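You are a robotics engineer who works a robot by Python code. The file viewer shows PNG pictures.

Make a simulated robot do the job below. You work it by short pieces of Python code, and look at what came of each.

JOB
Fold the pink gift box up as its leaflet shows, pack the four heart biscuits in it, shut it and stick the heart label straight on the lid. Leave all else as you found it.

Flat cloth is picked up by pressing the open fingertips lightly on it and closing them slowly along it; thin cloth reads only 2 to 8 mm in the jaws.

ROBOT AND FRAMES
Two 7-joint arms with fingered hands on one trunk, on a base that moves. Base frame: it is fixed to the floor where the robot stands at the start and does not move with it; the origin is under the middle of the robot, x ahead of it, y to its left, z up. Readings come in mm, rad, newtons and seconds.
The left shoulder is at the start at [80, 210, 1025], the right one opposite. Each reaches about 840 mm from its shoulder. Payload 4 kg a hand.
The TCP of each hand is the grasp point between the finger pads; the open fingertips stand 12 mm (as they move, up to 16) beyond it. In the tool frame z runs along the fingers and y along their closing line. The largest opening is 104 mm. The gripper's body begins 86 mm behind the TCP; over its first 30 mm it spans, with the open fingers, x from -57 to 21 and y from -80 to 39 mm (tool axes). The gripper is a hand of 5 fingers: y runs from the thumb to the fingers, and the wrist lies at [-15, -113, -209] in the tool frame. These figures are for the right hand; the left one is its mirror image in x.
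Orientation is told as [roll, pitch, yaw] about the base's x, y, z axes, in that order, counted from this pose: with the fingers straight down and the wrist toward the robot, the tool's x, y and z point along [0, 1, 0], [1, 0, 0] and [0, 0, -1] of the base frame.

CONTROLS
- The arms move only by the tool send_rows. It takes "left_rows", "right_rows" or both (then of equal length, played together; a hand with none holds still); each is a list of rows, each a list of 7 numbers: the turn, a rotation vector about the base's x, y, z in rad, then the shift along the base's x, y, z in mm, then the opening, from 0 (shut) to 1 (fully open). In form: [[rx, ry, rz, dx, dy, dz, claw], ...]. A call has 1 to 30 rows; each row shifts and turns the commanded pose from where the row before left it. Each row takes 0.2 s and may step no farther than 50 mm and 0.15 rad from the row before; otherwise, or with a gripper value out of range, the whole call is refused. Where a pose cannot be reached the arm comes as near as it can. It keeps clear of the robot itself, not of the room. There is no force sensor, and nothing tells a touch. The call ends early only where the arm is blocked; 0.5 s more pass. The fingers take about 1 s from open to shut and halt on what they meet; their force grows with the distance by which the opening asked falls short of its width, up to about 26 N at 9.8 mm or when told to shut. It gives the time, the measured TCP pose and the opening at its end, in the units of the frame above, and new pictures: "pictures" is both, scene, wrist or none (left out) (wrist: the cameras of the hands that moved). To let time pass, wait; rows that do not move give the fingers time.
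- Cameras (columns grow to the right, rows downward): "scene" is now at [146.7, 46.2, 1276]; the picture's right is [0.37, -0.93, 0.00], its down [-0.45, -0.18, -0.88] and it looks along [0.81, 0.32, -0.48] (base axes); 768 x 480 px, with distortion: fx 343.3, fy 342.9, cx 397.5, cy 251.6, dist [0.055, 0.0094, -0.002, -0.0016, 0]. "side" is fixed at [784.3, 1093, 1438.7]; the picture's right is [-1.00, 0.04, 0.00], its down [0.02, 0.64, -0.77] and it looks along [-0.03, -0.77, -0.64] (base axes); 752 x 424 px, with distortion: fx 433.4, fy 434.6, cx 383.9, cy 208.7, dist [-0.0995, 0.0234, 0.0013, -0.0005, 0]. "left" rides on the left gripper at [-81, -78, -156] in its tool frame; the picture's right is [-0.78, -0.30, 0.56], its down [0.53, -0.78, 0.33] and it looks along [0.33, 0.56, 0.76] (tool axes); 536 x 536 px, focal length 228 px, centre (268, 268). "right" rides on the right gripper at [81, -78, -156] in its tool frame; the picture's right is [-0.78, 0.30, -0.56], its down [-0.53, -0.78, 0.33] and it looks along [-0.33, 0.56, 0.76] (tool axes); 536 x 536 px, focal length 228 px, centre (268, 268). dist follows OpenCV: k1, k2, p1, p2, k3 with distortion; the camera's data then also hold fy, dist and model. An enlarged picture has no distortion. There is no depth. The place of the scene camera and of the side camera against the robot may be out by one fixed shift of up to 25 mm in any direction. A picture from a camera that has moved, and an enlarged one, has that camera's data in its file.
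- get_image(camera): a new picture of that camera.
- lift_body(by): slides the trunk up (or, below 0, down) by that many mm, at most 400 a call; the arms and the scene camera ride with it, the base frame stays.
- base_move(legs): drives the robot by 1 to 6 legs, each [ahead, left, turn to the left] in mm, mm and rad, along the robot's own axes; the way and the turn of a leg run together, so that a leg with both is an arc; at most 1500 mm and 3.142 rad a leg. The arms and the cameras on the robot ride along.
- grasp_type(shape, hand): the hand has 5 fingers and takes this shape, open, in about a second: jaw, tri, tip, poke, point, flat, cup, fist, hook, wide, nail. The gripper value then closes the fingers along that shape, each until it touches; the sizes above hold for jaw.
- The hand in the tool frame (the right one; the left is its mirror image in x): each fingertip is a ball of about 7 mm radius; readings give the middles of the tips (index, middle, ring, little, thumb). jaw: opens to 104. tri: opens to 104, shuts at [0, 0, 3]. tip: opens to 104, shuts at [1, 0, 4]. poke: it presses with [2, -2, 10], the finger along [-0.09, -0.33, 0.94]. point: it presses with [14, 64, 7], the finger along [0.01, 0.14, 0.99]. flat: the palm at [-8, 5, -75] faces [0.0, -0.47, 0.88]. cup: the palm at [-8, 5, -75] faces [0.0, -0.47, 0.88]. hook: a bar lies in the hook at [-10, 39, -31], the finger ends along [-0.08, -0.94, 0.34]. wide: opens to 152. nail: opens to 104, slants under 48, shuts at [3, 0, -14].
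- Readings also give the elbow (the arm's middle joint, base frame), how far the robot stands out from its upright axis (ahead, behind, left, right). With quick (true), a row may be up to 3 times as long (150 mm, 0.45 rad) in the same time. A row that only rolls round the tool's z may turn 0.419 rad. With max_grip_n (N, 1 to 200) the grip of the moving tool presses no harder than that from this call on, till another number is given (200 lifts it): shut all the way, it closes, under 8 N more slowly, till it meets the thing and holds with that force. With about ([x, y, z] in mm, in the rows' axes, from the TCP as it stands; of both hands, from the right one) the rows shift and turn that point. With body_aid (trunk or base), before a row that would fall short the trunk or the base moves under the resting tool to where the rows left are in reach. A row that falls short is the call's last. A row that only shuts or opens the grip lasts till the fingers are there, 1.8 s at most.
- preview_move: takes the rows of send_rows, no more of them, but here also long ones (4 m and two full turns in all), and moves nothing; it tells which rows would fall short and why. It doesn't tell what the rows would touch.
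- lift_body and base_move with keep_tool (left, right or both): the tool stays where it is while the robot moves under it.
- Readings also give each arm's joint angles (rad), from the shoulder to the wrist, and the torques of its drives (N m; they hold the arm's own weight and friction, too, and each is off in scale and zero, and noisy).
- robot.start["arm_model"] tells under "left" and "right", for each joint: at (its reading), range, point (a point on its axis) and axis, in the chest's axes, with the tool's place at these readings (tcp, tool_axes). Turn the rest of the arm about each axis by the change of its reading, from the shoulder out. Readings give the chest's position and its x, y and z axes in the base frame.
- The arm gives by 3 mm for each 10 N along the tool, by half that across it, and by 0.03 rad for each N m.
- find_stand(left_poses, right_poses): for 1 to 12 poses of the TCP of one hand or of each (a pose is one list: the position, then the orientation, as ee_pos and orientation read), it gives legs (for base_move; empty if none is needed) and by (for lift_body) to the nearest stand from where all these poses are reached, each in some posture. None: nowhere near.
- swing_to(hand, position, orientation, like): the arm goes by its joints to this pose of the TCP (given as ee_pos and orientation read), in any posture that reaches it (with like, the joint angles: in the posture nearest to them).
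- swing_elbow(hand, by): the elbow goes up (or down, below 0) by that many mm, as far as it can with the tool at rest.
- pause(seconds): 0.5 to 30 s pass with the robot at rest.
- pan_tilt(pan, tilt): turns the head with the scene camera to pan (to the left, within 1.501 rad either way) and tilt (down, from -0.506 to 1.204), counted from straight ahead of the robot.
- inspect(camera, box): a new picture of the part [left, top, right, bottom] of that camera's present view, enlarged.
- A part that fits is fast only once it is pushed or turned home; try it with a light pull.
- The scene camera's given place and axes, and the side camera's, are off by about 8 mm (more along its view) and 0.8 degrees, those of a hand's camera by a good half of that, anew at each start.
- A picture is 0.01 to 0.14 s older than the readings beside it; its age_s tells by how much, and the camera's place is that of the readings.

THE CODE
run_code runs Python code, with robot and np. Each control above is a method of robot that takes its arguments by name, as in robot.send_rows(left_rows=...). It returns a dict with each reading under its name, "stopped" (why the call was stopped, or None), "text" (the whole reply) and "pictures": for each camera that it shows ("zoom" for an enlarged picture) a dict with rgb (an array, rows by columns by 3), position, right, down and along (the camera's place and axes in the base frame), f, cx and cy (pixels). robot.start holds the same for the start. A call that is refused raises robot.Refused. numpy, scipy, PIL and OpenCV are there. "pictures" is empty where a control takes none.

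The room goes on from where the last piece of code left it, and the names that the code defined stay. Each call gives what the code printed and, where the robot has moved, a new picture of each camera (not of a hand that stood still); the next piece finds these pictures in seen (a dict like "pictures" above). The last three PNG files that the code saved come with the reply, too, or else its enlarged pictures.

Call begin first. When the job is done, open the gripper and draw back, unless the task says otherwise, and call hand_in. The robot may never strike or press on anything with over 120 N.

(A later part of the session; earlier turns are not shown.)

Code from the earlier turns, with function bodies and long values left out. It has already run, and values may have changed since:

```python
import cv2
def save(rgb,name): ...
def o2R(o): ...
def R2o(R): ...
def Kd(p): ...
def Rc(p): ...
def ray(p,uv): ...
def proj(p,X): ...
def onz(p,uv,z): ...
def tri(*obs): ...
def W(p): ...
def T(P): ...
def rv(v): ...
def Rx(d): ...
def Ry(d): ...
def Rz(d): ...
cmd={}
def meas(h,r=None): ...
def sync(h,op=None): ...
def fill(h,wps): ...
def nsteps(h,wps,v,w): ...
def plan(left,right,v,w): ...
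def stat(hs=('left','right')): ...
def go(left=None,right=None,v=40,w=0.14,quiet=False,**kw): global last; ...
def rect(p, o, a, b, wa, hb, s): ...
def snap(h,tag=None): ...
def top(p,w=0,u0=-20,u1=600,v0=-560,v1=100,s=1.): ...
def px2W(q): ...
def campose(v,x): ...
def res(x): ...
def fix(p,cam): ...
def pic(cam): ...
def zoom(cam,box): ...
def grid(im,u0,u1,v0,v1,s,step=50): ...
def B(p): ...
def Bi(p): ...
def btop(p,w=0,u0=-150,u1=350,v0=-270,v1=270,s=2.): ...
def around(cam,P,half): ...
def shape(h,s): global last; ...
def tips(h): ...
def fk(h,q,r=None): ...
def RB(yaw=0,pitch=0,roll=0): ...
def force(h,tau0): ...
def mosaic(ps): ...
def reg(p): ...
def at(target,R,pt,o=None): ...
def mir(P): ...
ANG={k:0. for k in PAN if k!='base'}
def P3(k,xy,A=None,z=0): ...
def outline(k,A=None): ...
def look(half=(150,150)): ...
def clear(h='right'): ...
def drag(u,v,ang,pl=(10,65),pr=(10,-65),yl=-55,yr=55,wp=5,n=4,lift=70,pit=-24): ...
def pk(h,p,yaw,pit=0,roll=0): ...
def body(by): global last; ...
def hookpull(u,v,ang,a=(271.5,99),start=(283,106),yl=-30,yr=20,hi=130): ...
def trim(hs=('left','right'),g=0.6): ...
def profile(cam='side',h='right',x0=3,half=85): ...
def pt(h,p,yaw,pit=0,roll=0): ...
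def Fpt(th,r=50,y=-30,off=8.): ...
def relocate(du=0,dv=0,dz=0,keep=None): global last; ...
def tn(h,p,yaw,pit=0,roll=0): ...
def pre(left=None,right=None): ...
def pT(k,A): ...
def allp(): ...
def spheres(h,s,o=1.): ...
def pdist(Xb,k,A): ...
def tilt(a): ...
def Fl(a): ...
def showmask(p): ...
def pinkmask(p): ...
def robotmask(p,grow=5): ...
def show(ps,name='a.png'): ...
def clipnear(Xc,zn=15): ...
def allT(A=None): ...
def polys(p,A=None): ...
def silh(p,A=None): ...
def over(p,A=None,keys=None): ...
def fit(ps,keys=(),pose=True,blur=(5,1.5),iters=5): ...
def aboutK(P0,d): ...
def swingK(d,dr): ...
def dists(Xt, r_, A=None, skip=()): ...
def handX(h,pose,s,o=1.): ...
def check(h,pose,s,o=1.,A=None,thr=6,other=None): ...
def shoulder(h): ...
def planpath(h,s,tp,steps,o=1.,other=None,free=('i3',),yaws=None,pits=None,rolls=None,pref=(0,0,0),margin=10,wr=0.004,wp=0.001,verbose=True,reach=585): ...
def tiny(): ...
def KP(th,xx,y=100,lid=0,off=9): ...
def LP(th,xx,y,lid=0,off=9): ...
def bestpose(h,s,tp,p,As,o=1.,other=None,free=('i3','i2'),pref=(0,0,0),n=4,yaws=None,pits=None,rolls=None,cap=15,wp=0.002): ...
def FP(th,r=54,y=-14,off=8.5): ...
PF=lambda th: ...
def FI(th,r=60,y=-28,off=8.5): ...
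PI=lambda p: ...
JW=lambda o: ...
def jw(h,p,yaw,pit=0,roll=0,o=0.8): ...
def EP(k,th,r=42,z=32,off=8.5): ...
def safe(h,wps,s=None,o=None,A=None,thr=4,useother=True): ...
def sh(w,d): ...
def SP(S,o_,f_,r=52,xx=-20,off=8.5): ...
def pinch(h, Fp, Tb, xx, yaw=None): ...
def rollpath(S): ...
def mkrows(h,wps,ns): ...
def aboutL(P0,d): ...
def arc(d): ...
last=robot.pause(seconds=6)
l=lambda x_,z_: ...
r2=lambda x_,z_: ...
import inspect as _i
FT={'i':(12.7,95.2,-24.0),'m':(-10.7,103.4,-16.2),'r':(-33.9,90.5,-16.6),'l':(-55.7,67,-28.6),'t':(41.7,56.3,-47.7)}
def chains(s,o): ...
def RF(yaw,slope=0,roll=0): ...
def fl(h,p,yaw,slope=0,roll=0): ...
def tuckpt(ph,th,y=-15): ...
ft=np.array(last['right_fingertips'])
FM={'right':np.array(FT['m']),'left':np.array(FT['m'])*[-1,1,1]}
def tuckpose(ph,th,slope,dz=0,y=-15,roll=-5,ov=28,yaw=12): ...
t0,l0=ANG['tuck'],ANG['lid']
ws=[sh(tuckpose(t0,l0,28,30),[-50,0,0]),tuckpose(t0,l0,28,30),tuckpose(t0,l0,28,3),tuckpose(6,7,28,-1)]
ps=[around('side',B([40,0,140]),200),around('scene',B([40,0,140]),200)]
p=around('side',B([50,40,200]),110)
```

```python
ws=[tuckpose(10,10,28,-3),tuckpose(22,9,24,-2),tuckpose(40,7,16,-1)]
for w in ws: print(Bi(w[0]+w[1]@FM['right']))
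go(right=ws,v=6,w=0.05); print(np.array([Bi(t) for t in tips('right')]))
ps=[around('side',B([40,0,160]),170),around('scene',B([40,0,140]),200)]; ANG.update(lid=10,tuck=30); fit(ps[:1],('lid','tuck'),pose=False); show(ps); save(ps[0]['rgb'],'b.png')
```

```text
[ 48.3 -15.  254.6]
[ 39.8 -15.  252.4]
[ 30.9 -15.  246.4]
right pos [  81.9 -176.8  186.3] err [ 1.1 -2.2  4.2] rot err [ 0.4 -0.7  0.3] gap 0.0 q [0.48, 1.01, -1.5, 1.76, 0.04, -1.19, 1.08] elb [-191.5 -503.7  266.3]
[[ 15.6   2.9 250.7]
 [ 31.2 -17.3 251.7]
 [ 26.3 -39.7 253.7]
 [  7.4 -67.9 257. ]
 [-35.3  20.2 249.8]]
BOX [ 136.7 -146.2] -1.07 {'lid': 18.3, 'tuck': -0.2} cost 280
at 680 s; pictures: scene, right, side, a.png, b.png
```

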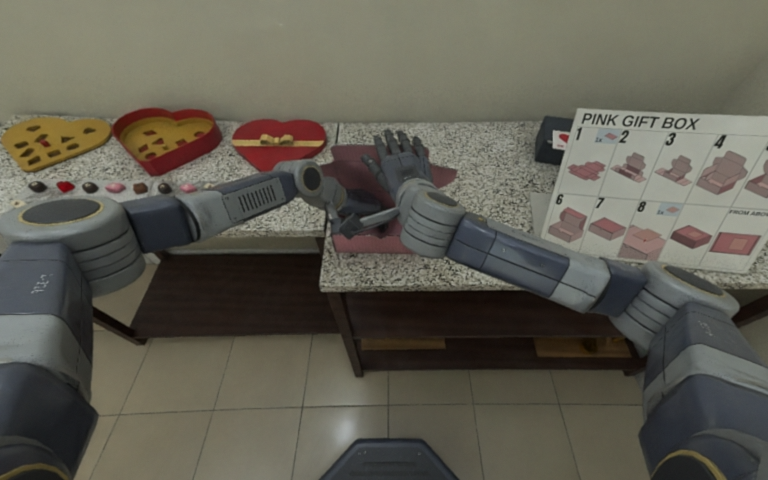

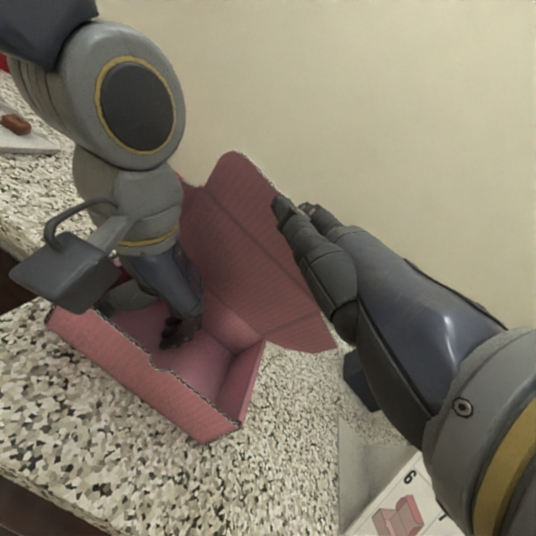

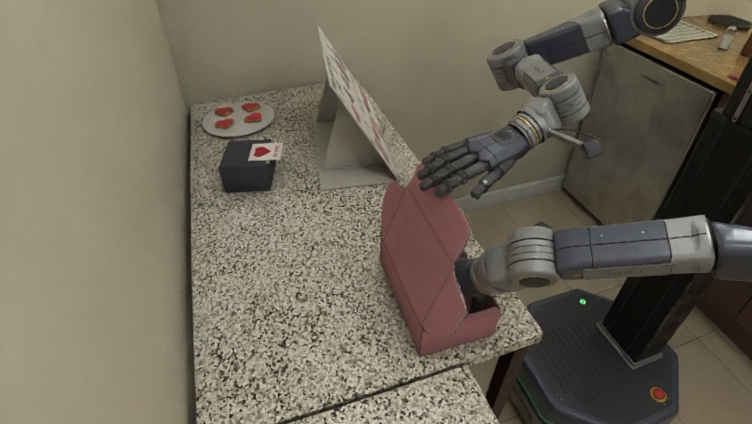

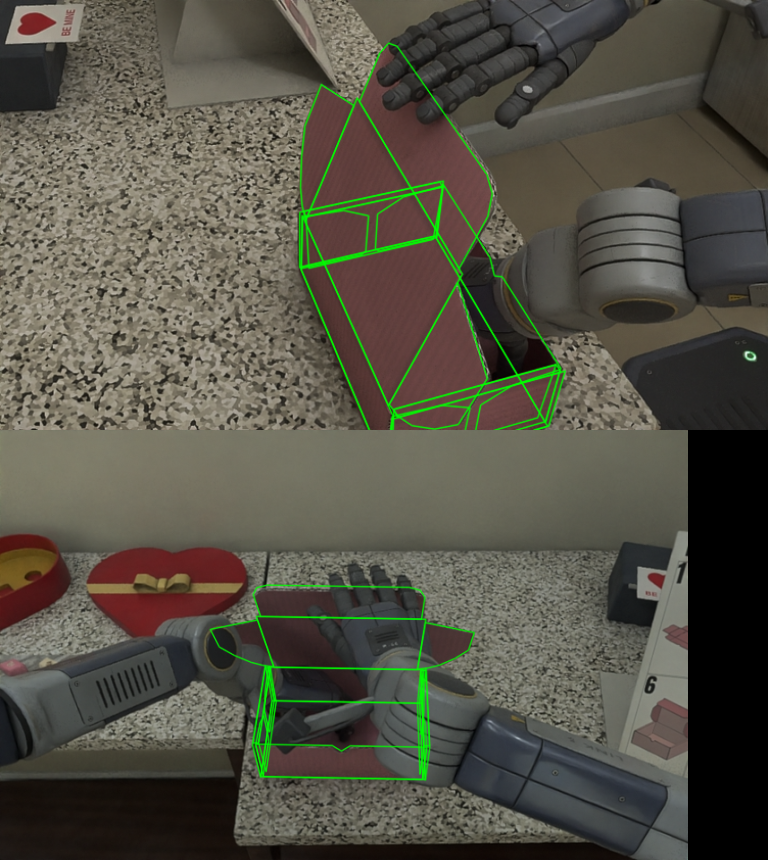

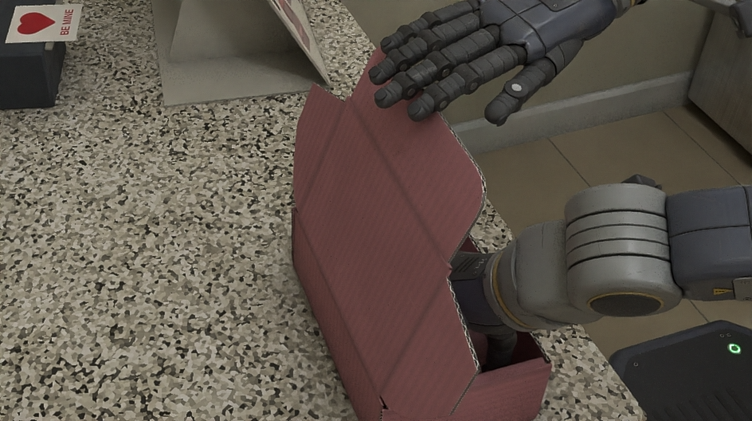

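```python
for th in (18,22,26,30,35):
    print(th,check('left',meas('left'),'jaw',0.62,A={'lid':th,'tuck':0},thr=20))
print(P3('tuck',(328,0)), last['right_joint torques'])
X,r_,nm=handX('left',meas('left'),'jaw',0.62); Xb=np.array([Bi(x) for x in X])
for n in ('l0','l1','palm','cuff','wrist'):
    i=[j for j in range(len(nm)) if nm[j]==n]; print(n,np.round(Xb[i][-3:]),r_[i][-3:])
p=pic('left'); save(p['rgb'],'a.png')
```

```text
18 m3-base:0 i3-base:1 t3-base:2 t1-F:10 t2-F:12 t3-F:15 l1-K:19 l2-K:19 l3-K:20 l0-lid:14 l1-lid:16 palm-lid:17 t2-eFL:19 t1-eFL:20 t1-bL:18 t2-iL:15 t1-iL:16 t3-iL:17 m3-table:3 i3-table:3 t3-table:5
22 m3-base:0 i3-base:1 t3-base:2 t1-F:10 t2-F:12 t3-F:15 l1-K:19 l2-K:19 l3-K:20 l0-lid:11 palm-lid:13 l1-lid:14 t2-eFL:19 t1-eFL:20 t1-bL:18 t2-iL:15 t1-iL:16 t3-iL:17 m3-table:3 i3-table:3 t3-table:5
26 m3-base:0 i3-base:1 t3-base:2 t1-F:10 t2-F:12 t3-F:15 l1-K:19 l2-K:19 l3-K:20 l0-lid:9 palm-lid:10 l1-lid:11 wrist-tuck:13 cuff-tuck:17 t2-eFL:19 t1-eFL:20 cuff-fL:18 wrist-fL:20 t1-bL:18 t2-iL:15 t1-iL:16 t3-iL:17 m3-table:3 i3-table:3 t3-table:5
30 m3-base:0 i3-base:1 t3-base:2 t1-F:10 t2-F:12 t3-F:15 l1-K:19 l2-K:19 l3-K:20 l0-lid:6 palm-lid:6 wrist-lid:6 wrist-tuck:4 cuff-tuck:8 t2-eFL:19 t1-eFL:20 cuff-fL:10 wrist-fL:13 t1-bL:18 t2-iL:15 t1-iL:16 t3-iL:17 m3-table:3 i3-table:3 t3-table:5
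35 m3-base:0 i3-base:1 t3-base:2 t1-F:10 t2-F:12 t3-F:15 l1-K:19 l2-K:19 l3-K:20 cuff-lid:-4 wrist-lid:-2 palm-lid:1 wrist-tuck:-6 cuff-tuck:-4 t2-eFL:19 t1-eFL:20 cuff-fL:-0 wrist-fL:6 palm-fL:13 t1-bL:18 t2-iL:15 t1-iL:16 t3-iL:17 m3-table:3 i3-table:3 t3-table:5
[  4.1   0.  252.1] [0.98, 10.12, 1.82, 1.19, -0.18, -0.14, 0.03]
l0 [[30. 40. 98.]] [10.]
l1 [[35. 31. 78.]
 [36. 28. 71.]
 [38. 25. 64.]] [8.4 8.2 8. ]
palm [[ -1.  68. 119.]
 [-11.  81. 126.]
 [-22.  93. 133.]] [17.6 18.8 20. ]
cuff [[-39. 100. 156.]
 [-42. 104. 163.]
 [-45. 108. 170.]] [35.6 36.8 38. ]
wrist [[-56. 127. 203.]
 [-60. 134. 214.]
 [-64. 140. 225.]] [46.4 49.2 52. ]
at 680 s; pictures: a.png
```

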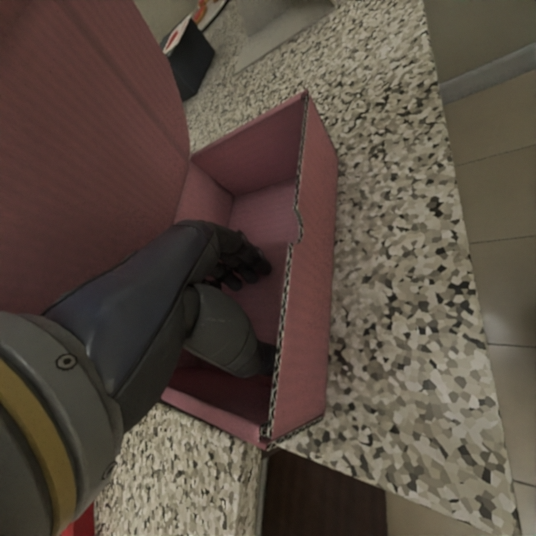

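```python
print(check('right',meas('right'),'flat'))
ws=[tuckpose(1,19,24,0.5),tuckpose(3,24,26,0),tuckpose(6,28,26,0)]
for w in ws: print(Bi(w[0]+w[1]@FM['right']), check('right',w,'flat',A={'lid':28,'tuck':6},thr=-99,other=(meas('left'),'jaw',0.62)))
go(right=ws,v=6,w=0.05); print(np.array([Bi(t) for t in tips('right')]))
ps=[around('side',B([20,0,160]),170)]; ANG.update(lid=27,tuck=5); fit(ps[:1],('lid','tuck'),pose=False); save(over(ps[0]),'b.png'); print(check('right',meas('right'),'flat'))
```

```text
i3-tuck:-6 i2-tuck:-2 m2-tuck:-2
[ 28.6 -15.  254.3] 
[ 11.1 -15.  245.8] 
[ -3.5 -15.  237.9] 
right pos [  38.5 -178.3  188.9] err [ 1.7 -2.5 -0.8] rot err [ 0.4 -0.3 -0.3] gap 0.0 q [0.45, 1.06, -1.44, 1.85, 0.28, -1.39, 1.01] elb [-183.7 -500.4  280.4]
[[-17.5   1.  239.5]
 [ -1.9 -18.2 237.6]
 [ -6.5 -40.5 241.3]
 [-24.7 -68.4 248.9]
 [-67.5  20.  246.1]]
BOX [ 136.7 -146.2] -1.07 {'lid': 27.7, 'tuck': -2.4} cost 211
i3-tuck:-7 m2-tuck:-3 r3-tuck:-1
at 682 s; pictures: scene, right, side, b.png
```

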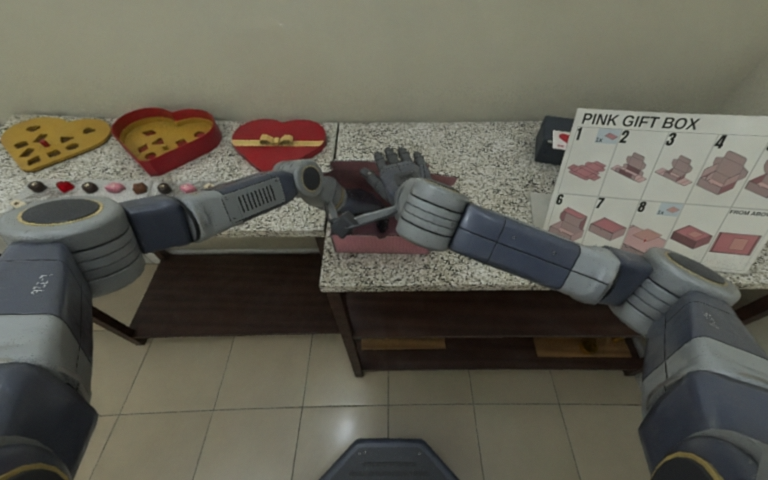

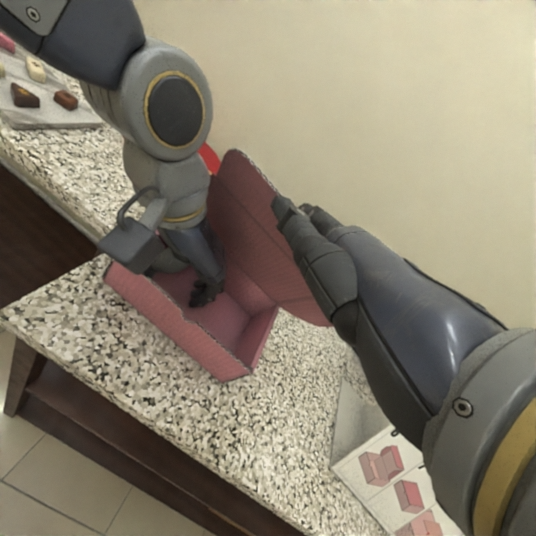

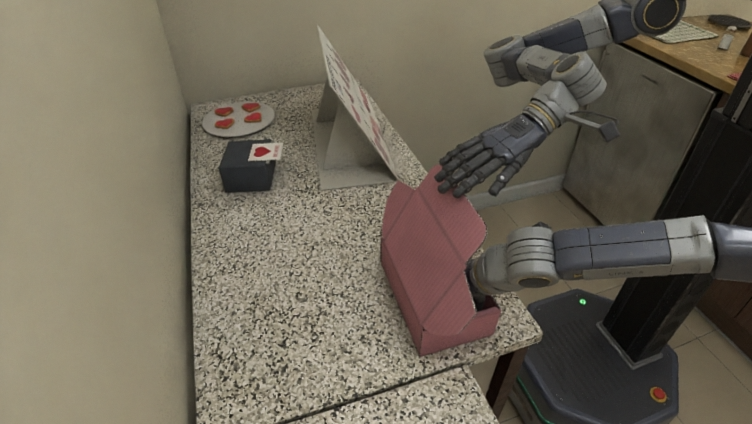

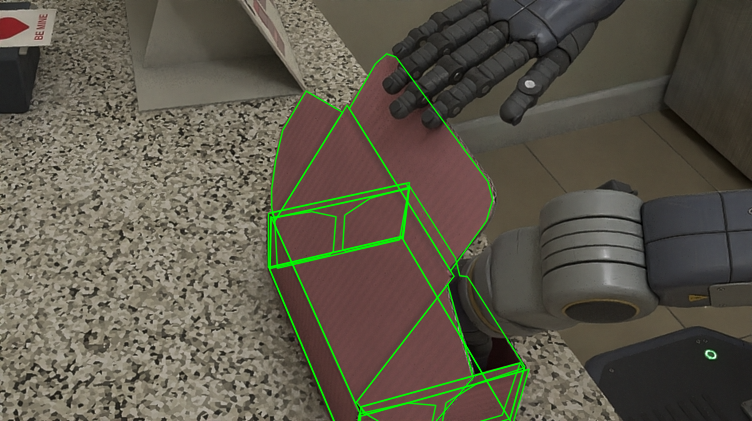

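```python
ws=[tuckpose(0,18,26,3),tuckpose(0,8,26,6),tuckpose(0,2,26,45)]
go(right=ws,v=15,w=0.08,quiet=True)
ps=[around('side',B([40,0,140]),200),around('scene',B([40,0,140]),200)]; ANG.update(lid=3,tuck=0); fit(ps,('lid','tuck'),pose=False)
def forkpose(th,pit,o,y=-45,xx=254,yaw=0,n=9): return at(B(P3('lid',(xx,y),{'lid':th},n)),RB(yaw,pit),[0,-(7.5+52*o),2.5],o)
for o in (0.15,0.3):
  for th,pit in [(0,-10),(0,-25),(-5,-40),(-10,-55),(-15,-70),(-20,-80)]:
    w=forkpose(th,pit,o); X,r_,nm=handX('right',w,'jaw',o); k=np.array([n[0] in 'imrl' for n in nm])
    res=[(ph,dists(X,r_,{'lid':th,'tuck':ph})['tuck']) for ph in range(-10,130,2)]
    ok=[ph for ph,d in res if d.min()>-0.5]
    ph=ok[0] if ok else 0
    print(o,th,pit,'phi',ok[:1],ok[-1:],check('right',w,'jaw',o,A={'lid':th,'tuck':ph},thr=3,other=(meas('left'),'jaw',0.62)))
```

```text
BOX [ 136.7 -146.2] -1.07 {'lid': 9.6, 'tuck': -2.4} cost 389
0.15 0 -10 phi [-10] [20] t3-lid:0 l1-tuck:0
0.15 0 -25 phi [6] [38] t3-lid:0 l1-tuck:-0
0.15 -5 -40 phi [28] [62] t3-lid:0 l1-tuck:0
0.15 -10 -55 phi [46] [84] t3-lid:0 l1-tuck:-0 l2-tuck:0 l3-tuck:1 cam-OTHER cam:10
0.15 -15 -70 phi [66] [102] t3-lid:0 l2-tuck:1 l1-tuck:2 l3-tuck:2 cam-OTHER cam:-5
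0.15 -20 -80 phi [-10] [106] t3-lid:0 cam-OTHER stalk:9
0.3 0 -10 phi [-10] [14] t3-lid:0
0.3 0 -25 phi [-8] [32] t3-lid:0 l1-tuck:-0 r1-tuck:3 i1-tuck:3
0.3 -5 -40 phi [12] [58] t3-lid:0 l1-tuck:-0 l2-tuck:0 i1-tuck:1
0.3 -10 -55 phi [32] [78] t3-lid:0 l2-tuck:-0 l1-tuck:1 i1-tuck:3 cam-OTHER cam:17
0.3 -15 -70 phi [-10] [98] t3-lid:0 m3-tuck:1 i3-tuck:1 cam-OTHER cam:-2
0.3 -20 -80 phi [-10] [106] t3-lid:0 cam-OTHER stalk:6
at 684 s; pictures: scene, right, side, 989_zoom.png, 991_zoom.png
```

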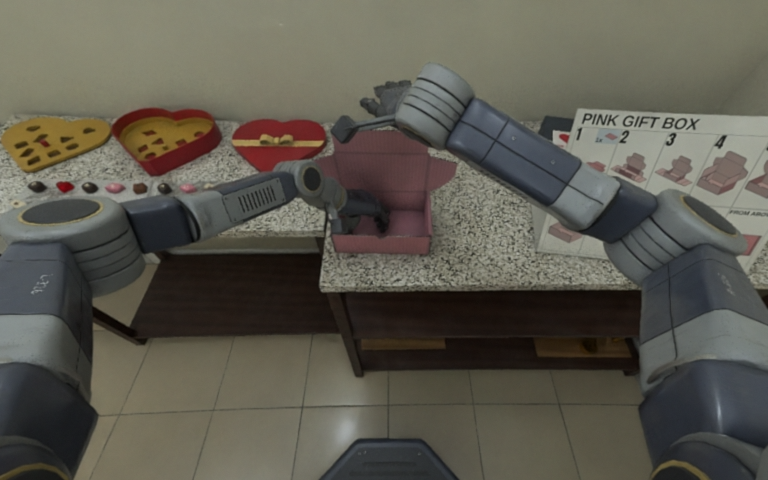

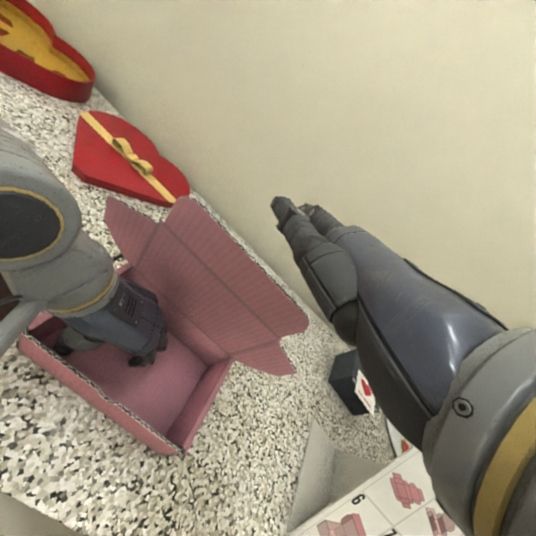

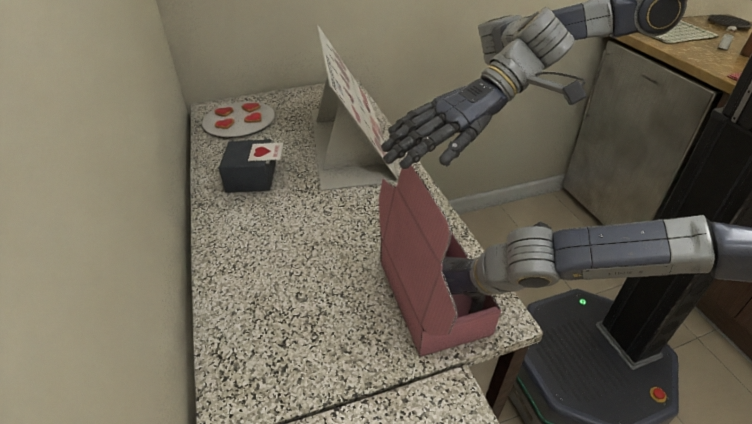

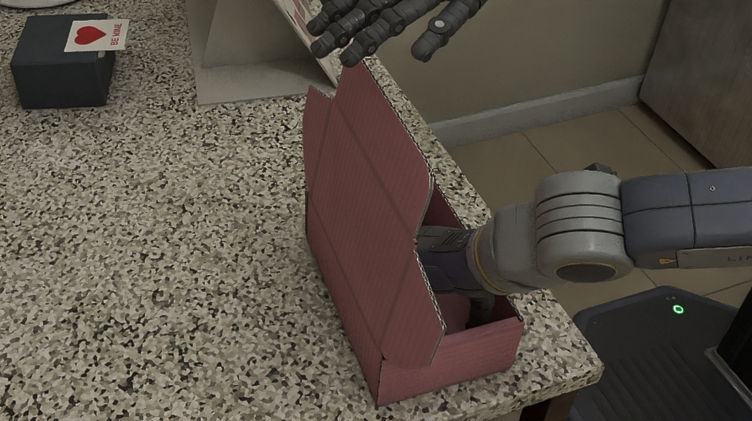

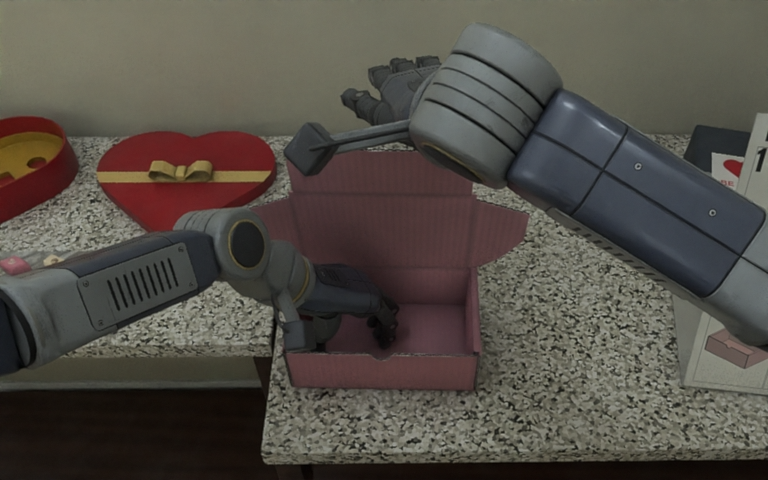

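```python
def forkcheck(seq,y,yaw,hl):
  out=[]
  for th,pit,o in seq:
    w=forkpose(th,pit,o,y=y,yaw=yaw); X,r_,nm=handX('right',w,'jaw',o)
    res=[(ph,dists(X,r_,{'lid':th,'tuck':ph})['tuck']) for ph in range(int(-pit-45),130,2)]
    ok=[ph for ph,d in res if d.min()>-0.5]; ph=ok[0] if ok else 0
    print(o,th,pit,'phi',ok[:1],ok[-1:],check('right',w,'jaw',o,A={'lid':th,'tuck':ph},thr=3,other=(hl,'jaw',0.62))); out.append(w)
  return out
seq=[(7,-17,0.2),(4,-28,0.17),(0,-40,0.15),(-6,-55,0.15),(-12,-68,0.15),(-18,-78,0.15)]
ws=forkcheck(seq,-52,12,meas('left'))
w0=forkpose(8,-15,0.5,y=-52,yaw=12,n=26); upw=(w0[0]+[-12,0,95],w0[1],0.5)
print(check('right',w0,'jaw',0.5,A={'lid':8,'tuck':0},thr=12))
pre(right=[upw,w0]+ws)
```

```text
0.2 7 -17 phi [-18] [20] t3-lid:0 i1-tuck:-0
0.17 4 -28 phi [1] [37] t3-lid:0 i1-tuck:1
0.15 0 -40 phi [17] [57] t3-lid:0 i1-tuck:-0
0.15 -6 -55 phi [40] [78] t3-lid:0 i1-tuck:1
0.15 -12 -68 phi [55] [97] t3-lid:0 i1-tuck:0 cam-OTHER cam:24
0.15 -18 -78 phi [71] [105] t3-lid:0 i1-tuck:2
palm-tuck:9
['every row is in reach']
at 684 s; pictures: scene, side
```

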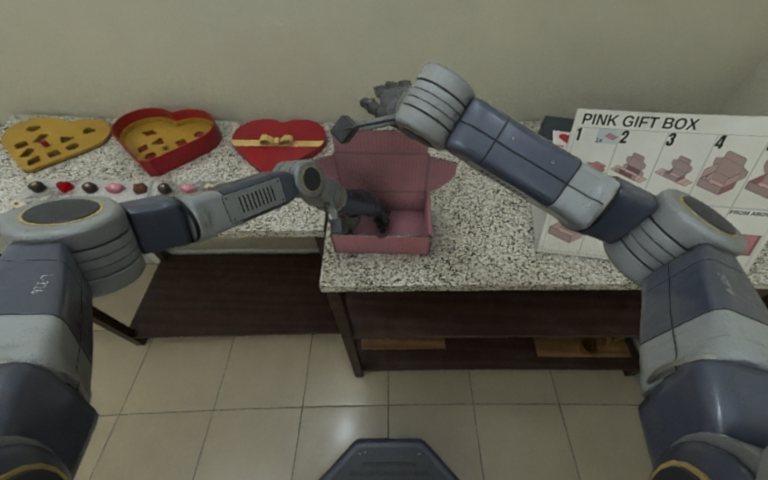

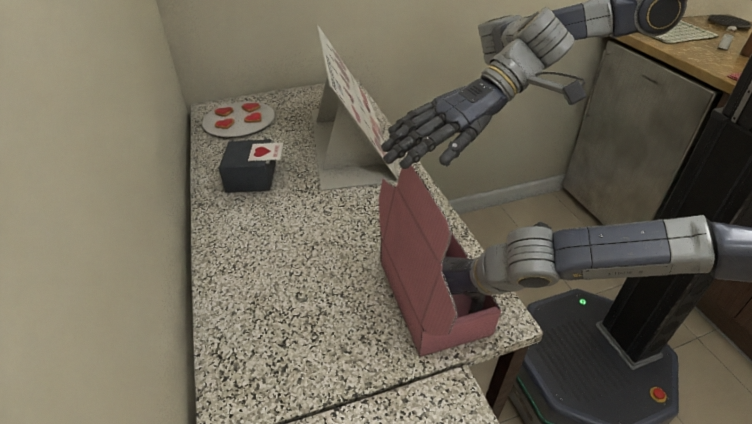

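```python
ANG.update(lid=8.5,tuck=0)
go(right=[(cmd['right'][0]+[-30,0,90],cmd['right'][1],None)],quiet=True)
shape('right','jaw')
w0=forkpose(8,-17,0.5,y=-45,yaw=12,n=24); upw=(w0[0]+[-14,0,100],w0[1],0.5)
safe('right',[upw,w0]); go(right=[upw]); trim(['right'])
go(right=[w0],v=20); print(np.array([Bi(t) for t in tips('right')]))
p=around('side',B([40,-20,190]),130); save(p['rgb'],'b.png')
```

```text
safe right []
right pos [ 181.  -189.3  294.8] err [ 3.7 -3.5 -0.8] rot err [-0.3 -0.2 -0. ] gap 57.3 q [0.29, 1.34, -1.13, 1.34, 0.6, -1.21, 0.74] elb [-136.6 -468.9  350. ]
right pos [ 190.5 -184.9  194.3] err [-0.9  0.8 -1.3] rot err [-0.3 -0.3 -0.1] gap 51.4 q [0.3, 1.16, -1.24, 1.27, 0.44, -1.02, 0.81] elb [-153.6 -469.   301.9]
[[ 85.5 -25.1 200.6]
 [ 88.9 -41.5 200.4]
 [ 91.8 -58.  204.7]
 [ 93.3 -72.5 217.1]
 [ 24.8 -43.4 182.1]]
at 689 s; pictures: scene, right, side, b.png
```

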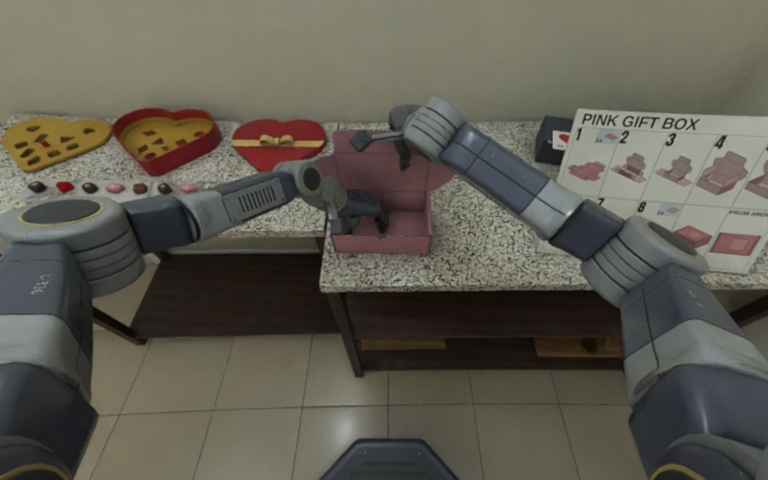

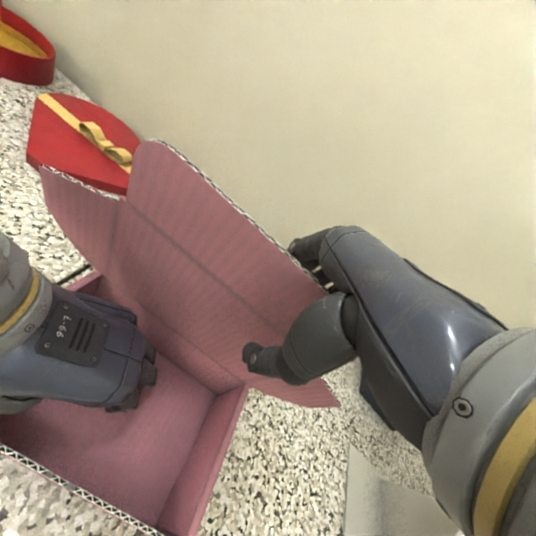

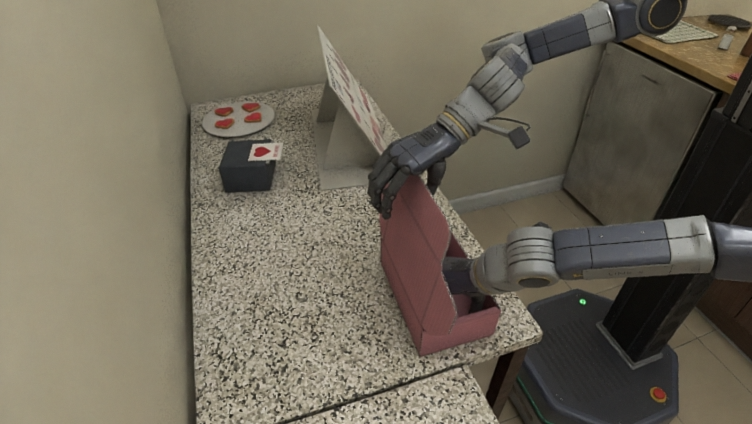

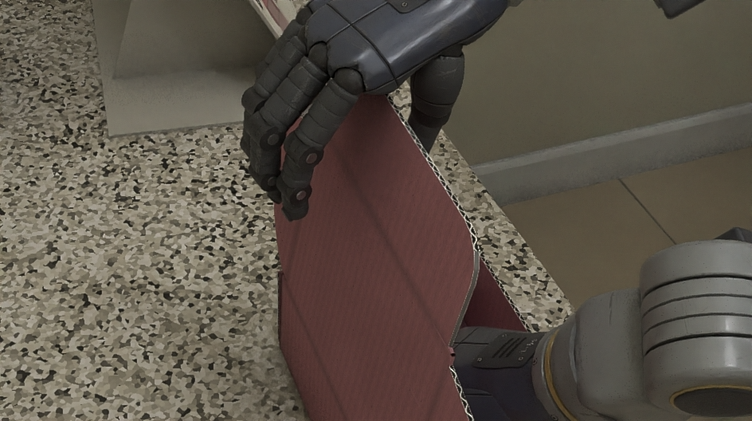

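```python
seq=[(7,-18,0.2),(7,-28,0.16),(6,-40,0.15),(5,-55,0.15)]
ws=[forkpose(th,pit,o,y=-45,yaw=12,xx=255) for th,pit,o in seq]
go(right=ws[:1],v=4,w=0.04,quiet=True); go(right=ws[1:],v=8,w=0.06); stat(['left']); print(np.array([Bi(t) for t in tips('right')]))
ps=[around('side',B([30,0,140]),180),around('scene',B([40,0,140]),200)]; ANG.update(lid=5,tuck=28); fit(ps,('lid','tuck')); show(ps)
```

```text
right pos [ 186.3 -189.4  202.8] err [-1.7  1.4  0.9] rot err [ 0.2  0.3 -0.3] gap 14.8 q [0.43, 0.67, -1.21, 1.41, -0.86, -0.57, 1.45] elb [-250.1 -460.3  185.2]
left pos [ 118.2 -107.7   14.3] err [2.7 0.2 8.3] rot err [-1.1 -1.   0.3] gap 66.1 q [0.36, 1.23, -1.78, 0.88, 1.86, -0.67, -0.75] elb [-146.3  168.1  331.9]
[[ 60.9 -33.8 213.7]
 [ 64.  -50.5 212.1]
 [ 62.7 -67.8 212.2]
 [ 57.  -83.9 220.6]
 [ 44.8 -43.7 188.8]]
BOX [ 137.1 -146.6] -1.72 {'lid': 5.7, 'tuck': 27.4} cost 311
at 693 s; pictures: scene, right, side, a.png
```

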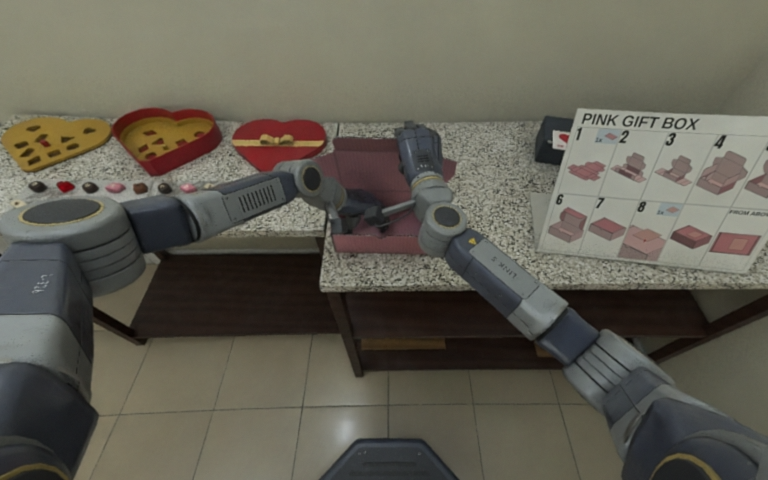

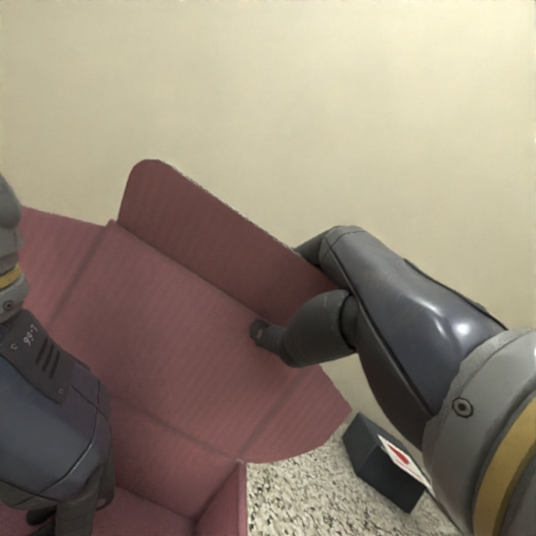

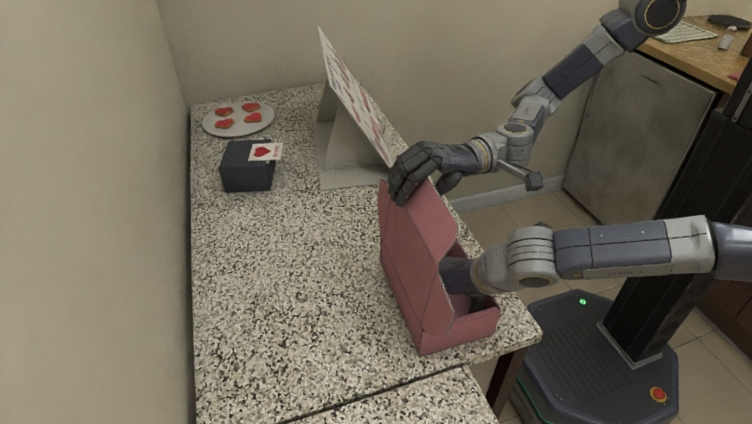

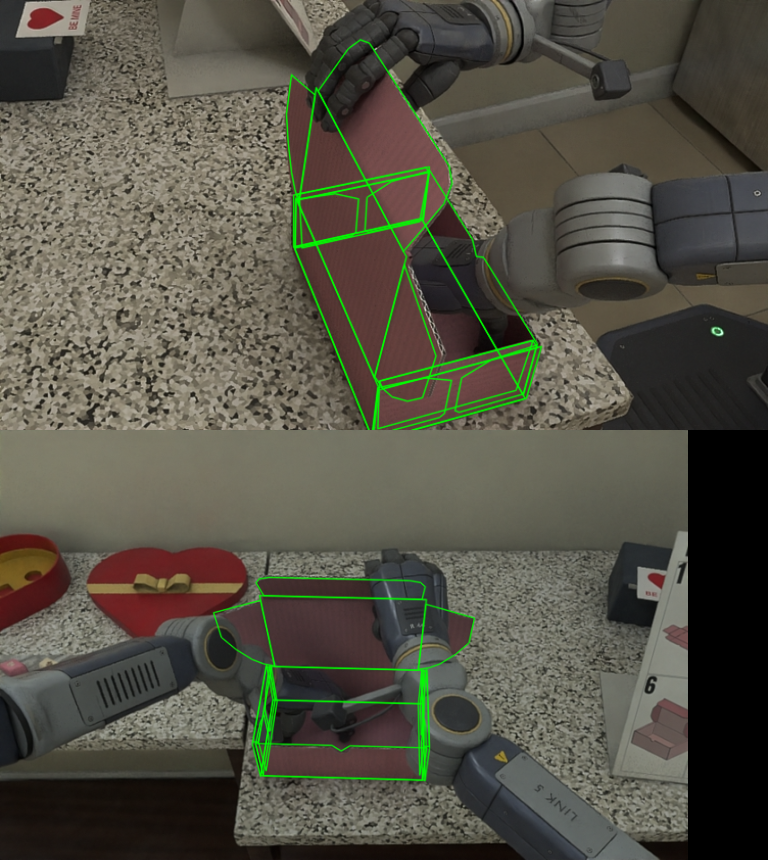

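```python
seq=[(3,-66,0.15,14),(0,-76,0.15,17),(-3,-84,0.15,19)]
ws=[forkpose(th,pit,o,y=-45,yaw=ya,xx=255) for th,pit,o,ya in seq]
for w,s_ in zip(ws,seq): print(check('right',w,'jaw',0.15,A={'lid':s_[0],'tuck':-s_[1]-s_[0]-22},thr=10,other=(meas('left'),'jaw',0.62)))
pre(right=ws)
go(right=ws,v=8,w=0.06); last=robot.pause(seconds=4); stat(['left'])
ps=[around('side',B([30,0,140]),180),around('scene',B([40,0,140]),200)]; ANG.update(lid=-2,tuck=62); fit(ps,('lid','tuck')); show(ps)
```

```text
t3-lid:0 i3-lid:10 i1-tuck:1 l1-tuck:5 t3-tuck:5 cam-OTHER cam:22
t3-lid:0 i1-tuck:3 t3-tuck:5 i3-tuck:5
t3-lid:0 t3-tuck:4 i1-tuck:5 i3-tuck:6
['every row is in reach']
right pos [ 195.6 -193.3  204.4] err [-1.5  0.3 -0.7] rot err [-0.2  0.4 -0.3] gap 15.7 q [0.37, 0.74, -1.41, 0.96, -1.97, -0.94, 2.71] elb [-230.6 -459.9  204.2]
left pos [ 117.8 -108.6   15.4] err [ 2.4 -0.6  9.4] rot err [-1.1 -1.   0.2] gap 68.4 q [0.36, 1.23, -1.78, 0.88, 1.87, -0.67, -0.75] elb [-146.3  168.1  331.9]
BOX [ 137.9 -146.9] -0.45 {'lid': -2.3, 'tuck': 54.3} cost 366
at 700 s; pictures: scene, right, side, a.png
```

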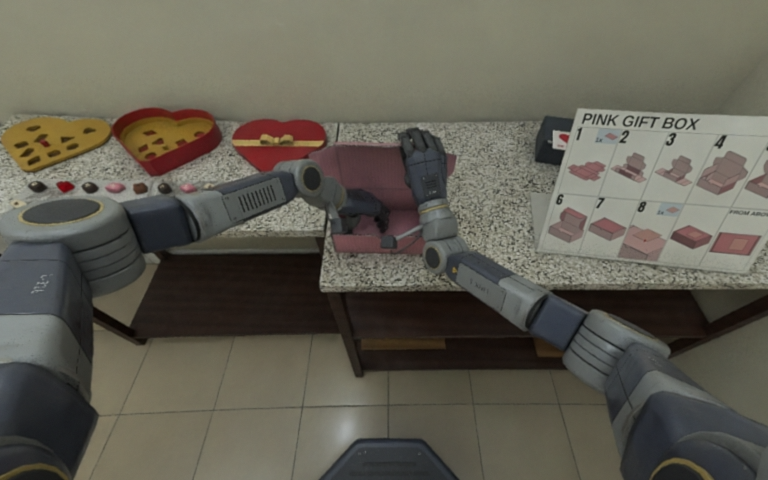

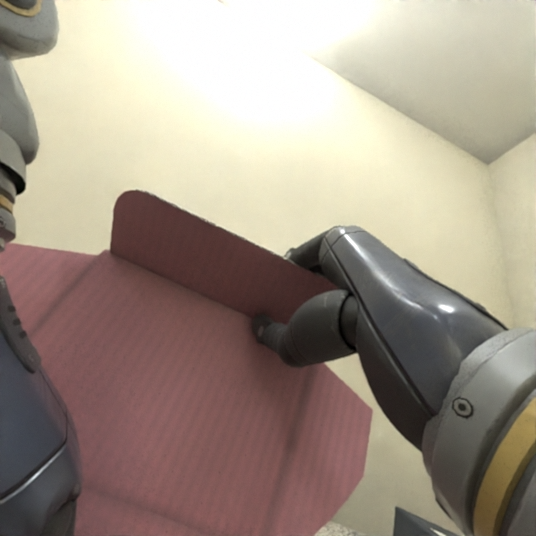

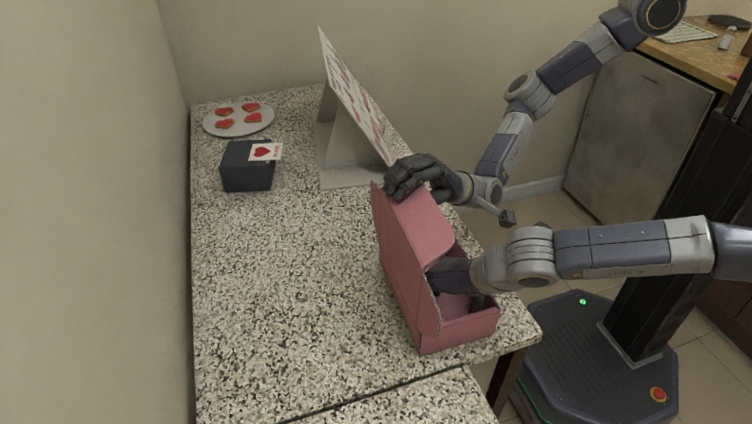

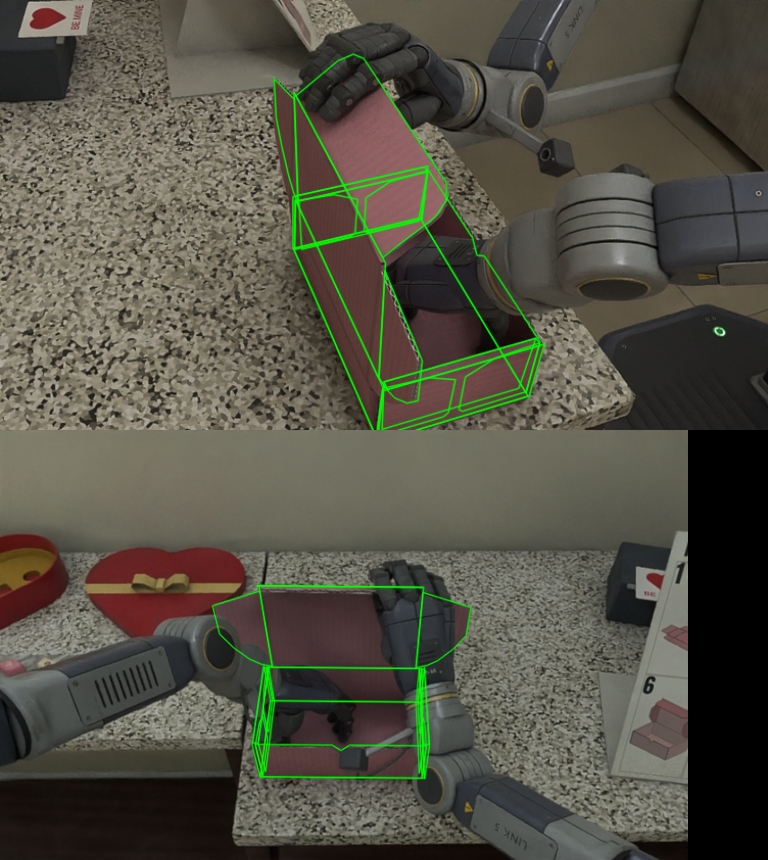

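```python
last=robot.pause(seconds=8)
seq=[(1,-74,0.18,16),(4,-60,0.25,13),(7,-45,0.35,12)]
ws=[forkpose(th,pit,o,y=-45,yaw=ya,xx=255,n=9+6*i) for i,(th,pit,o,ya) in enumerate(seq)]
w=forkpose(7,-40,0.5,y=-45,yaw=12,xx=255,n=28); ws+=[w,(w[0]+[-45,0,90],w[1],0.5)]
go(right=ws,v=20,w=0.1)
ps=[around('side',B([30,0,140]),180),around('scene',B([40,0,140]),200)]; ANG.update(lid=3,tuck=30); fit(ps,('lid','tuck')); show(ps)
```

```text
right pos [ 136.5 -186.8  298.7] err [-2.2  0.4  0.6] rot err [-0.1  0.   0. ] gap 49.8 q [0.43, 0.97, -1.17, 1.75, -0.01, -1.06, 0.91] elb [-195.3 -486.8  252.4]
BOX [ 137.5 -146.7] -0.79 {'lid': -1.6, 'tuck': 47.6} cost 344
at 711 s; pictures: scene, right, side, a.png
```

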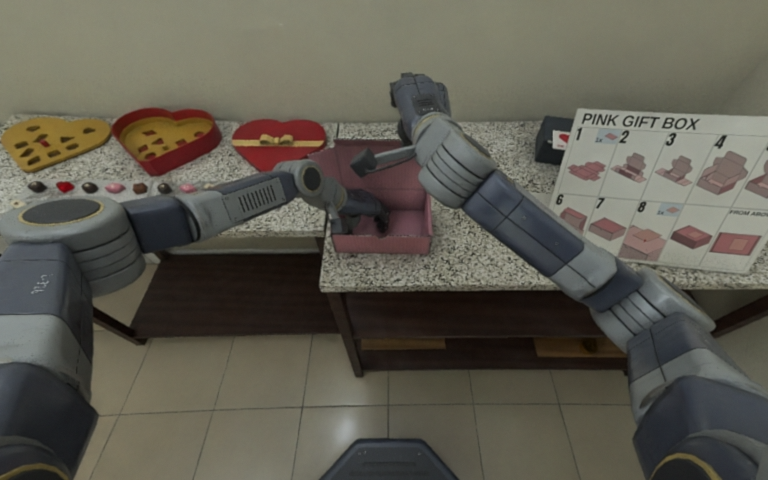

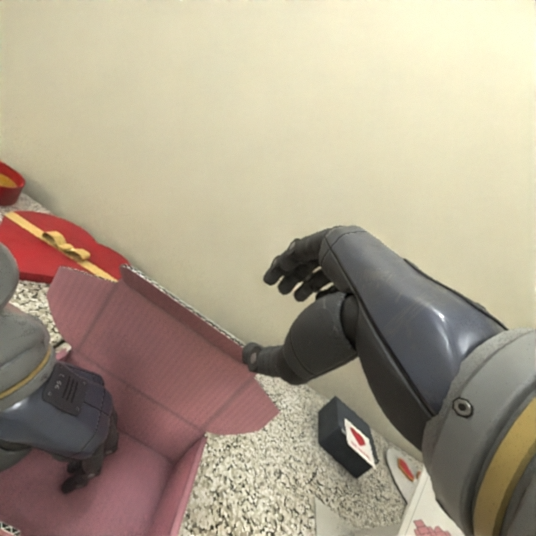

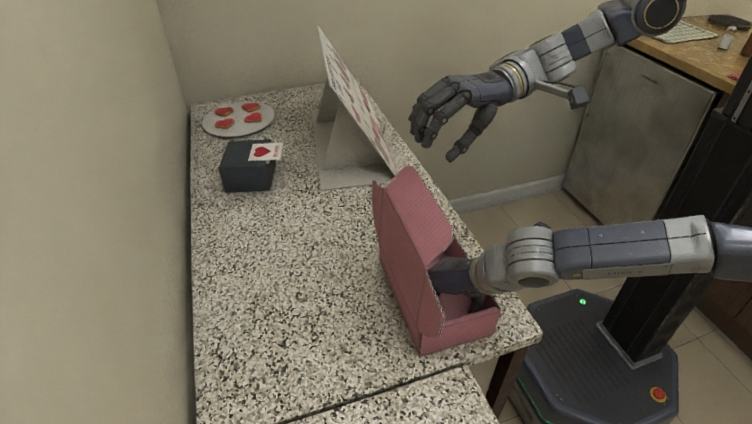

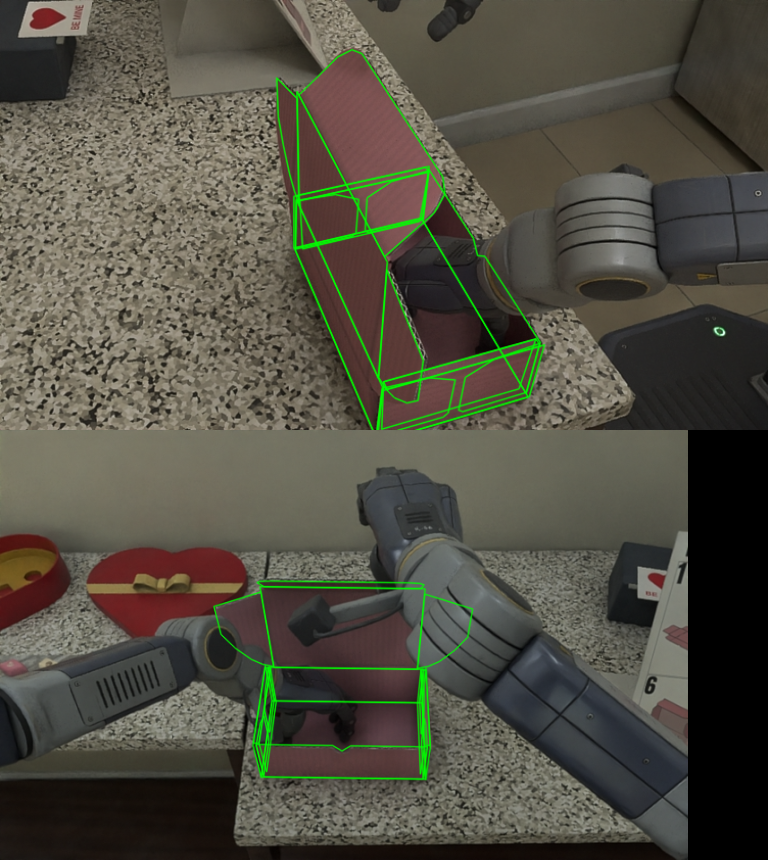

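```python
shape('right','flat'); last=robot.pause(seconds=0.5)
seq=[(48,-1,0,14),(50,-1,0,-3),(62,-1,0,-3),(75,-1,0,-3),(87,-1,0,-3)]
ws=[tuckpose(ph,th,sl,dz,ov=26) for ph,th,sl,dz in seq]
for w,s_ in zip(ws,seq): print(Bi(w[0]+w[1]@FM['right']),check('right',w,'flat',A={'lid':s_[1],'tuck':s_[0]},thr=-2,other=(meas('left'),'jaw',0.62)))
w00=sh(ws[0],[-10,0,40]); safe('right',[w00,ws[0]]); pre(right=[w00]+ws)
go(right=[w00,ws[0]],quiet=True); trim(['right']); go(right=ws[1:],v=7); print(np.array([Bi(t) for t in tips('right')]))
ps=[around('side',B([30,0,140]),180),around('scene',B([40,0,140]),200)]; ANG.update(lid=0,tuck=85); fit(ps,('lid','tuck')); show(ps)
```

```text
[ 47.  -15.  268.7] 
[ 45.5 -15.  250.1] i3-tuck:-3
[ 38.2 -15.  239.5] i3-tuck:-3
[ 32.9 -15.  226.4] i3-tuck:-3
[ 30.7 -15.  213.6] i3-tuck:-3 l3-tuck:-2
safe right []
['every row is in reach']
right pos [ 100.1 -169.8  130.4] err [-2.3  1.5  2.7] rot err [ 0.  -0.7  0.3] gap 0.0 q [0.56, 0.55, -1.46, 1.59, -0.69, -0.79, 1.18] elb [-289.6 -467.7  170. ]
[[ 11.2   6.7 214.8]
 [ 26.4 -12.8 217.5]
 [ 22.7 -34.7 215.4]
 [  3.4 -63.7 214.4]
 [-37.4  24.6 198.9]]
BOX [ 137.6 -147.3] -0.16 {'lid': -0.4, 'tuck': 88.2} cost 910
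at 717 s; pictures: scene, right, side, a.png
```

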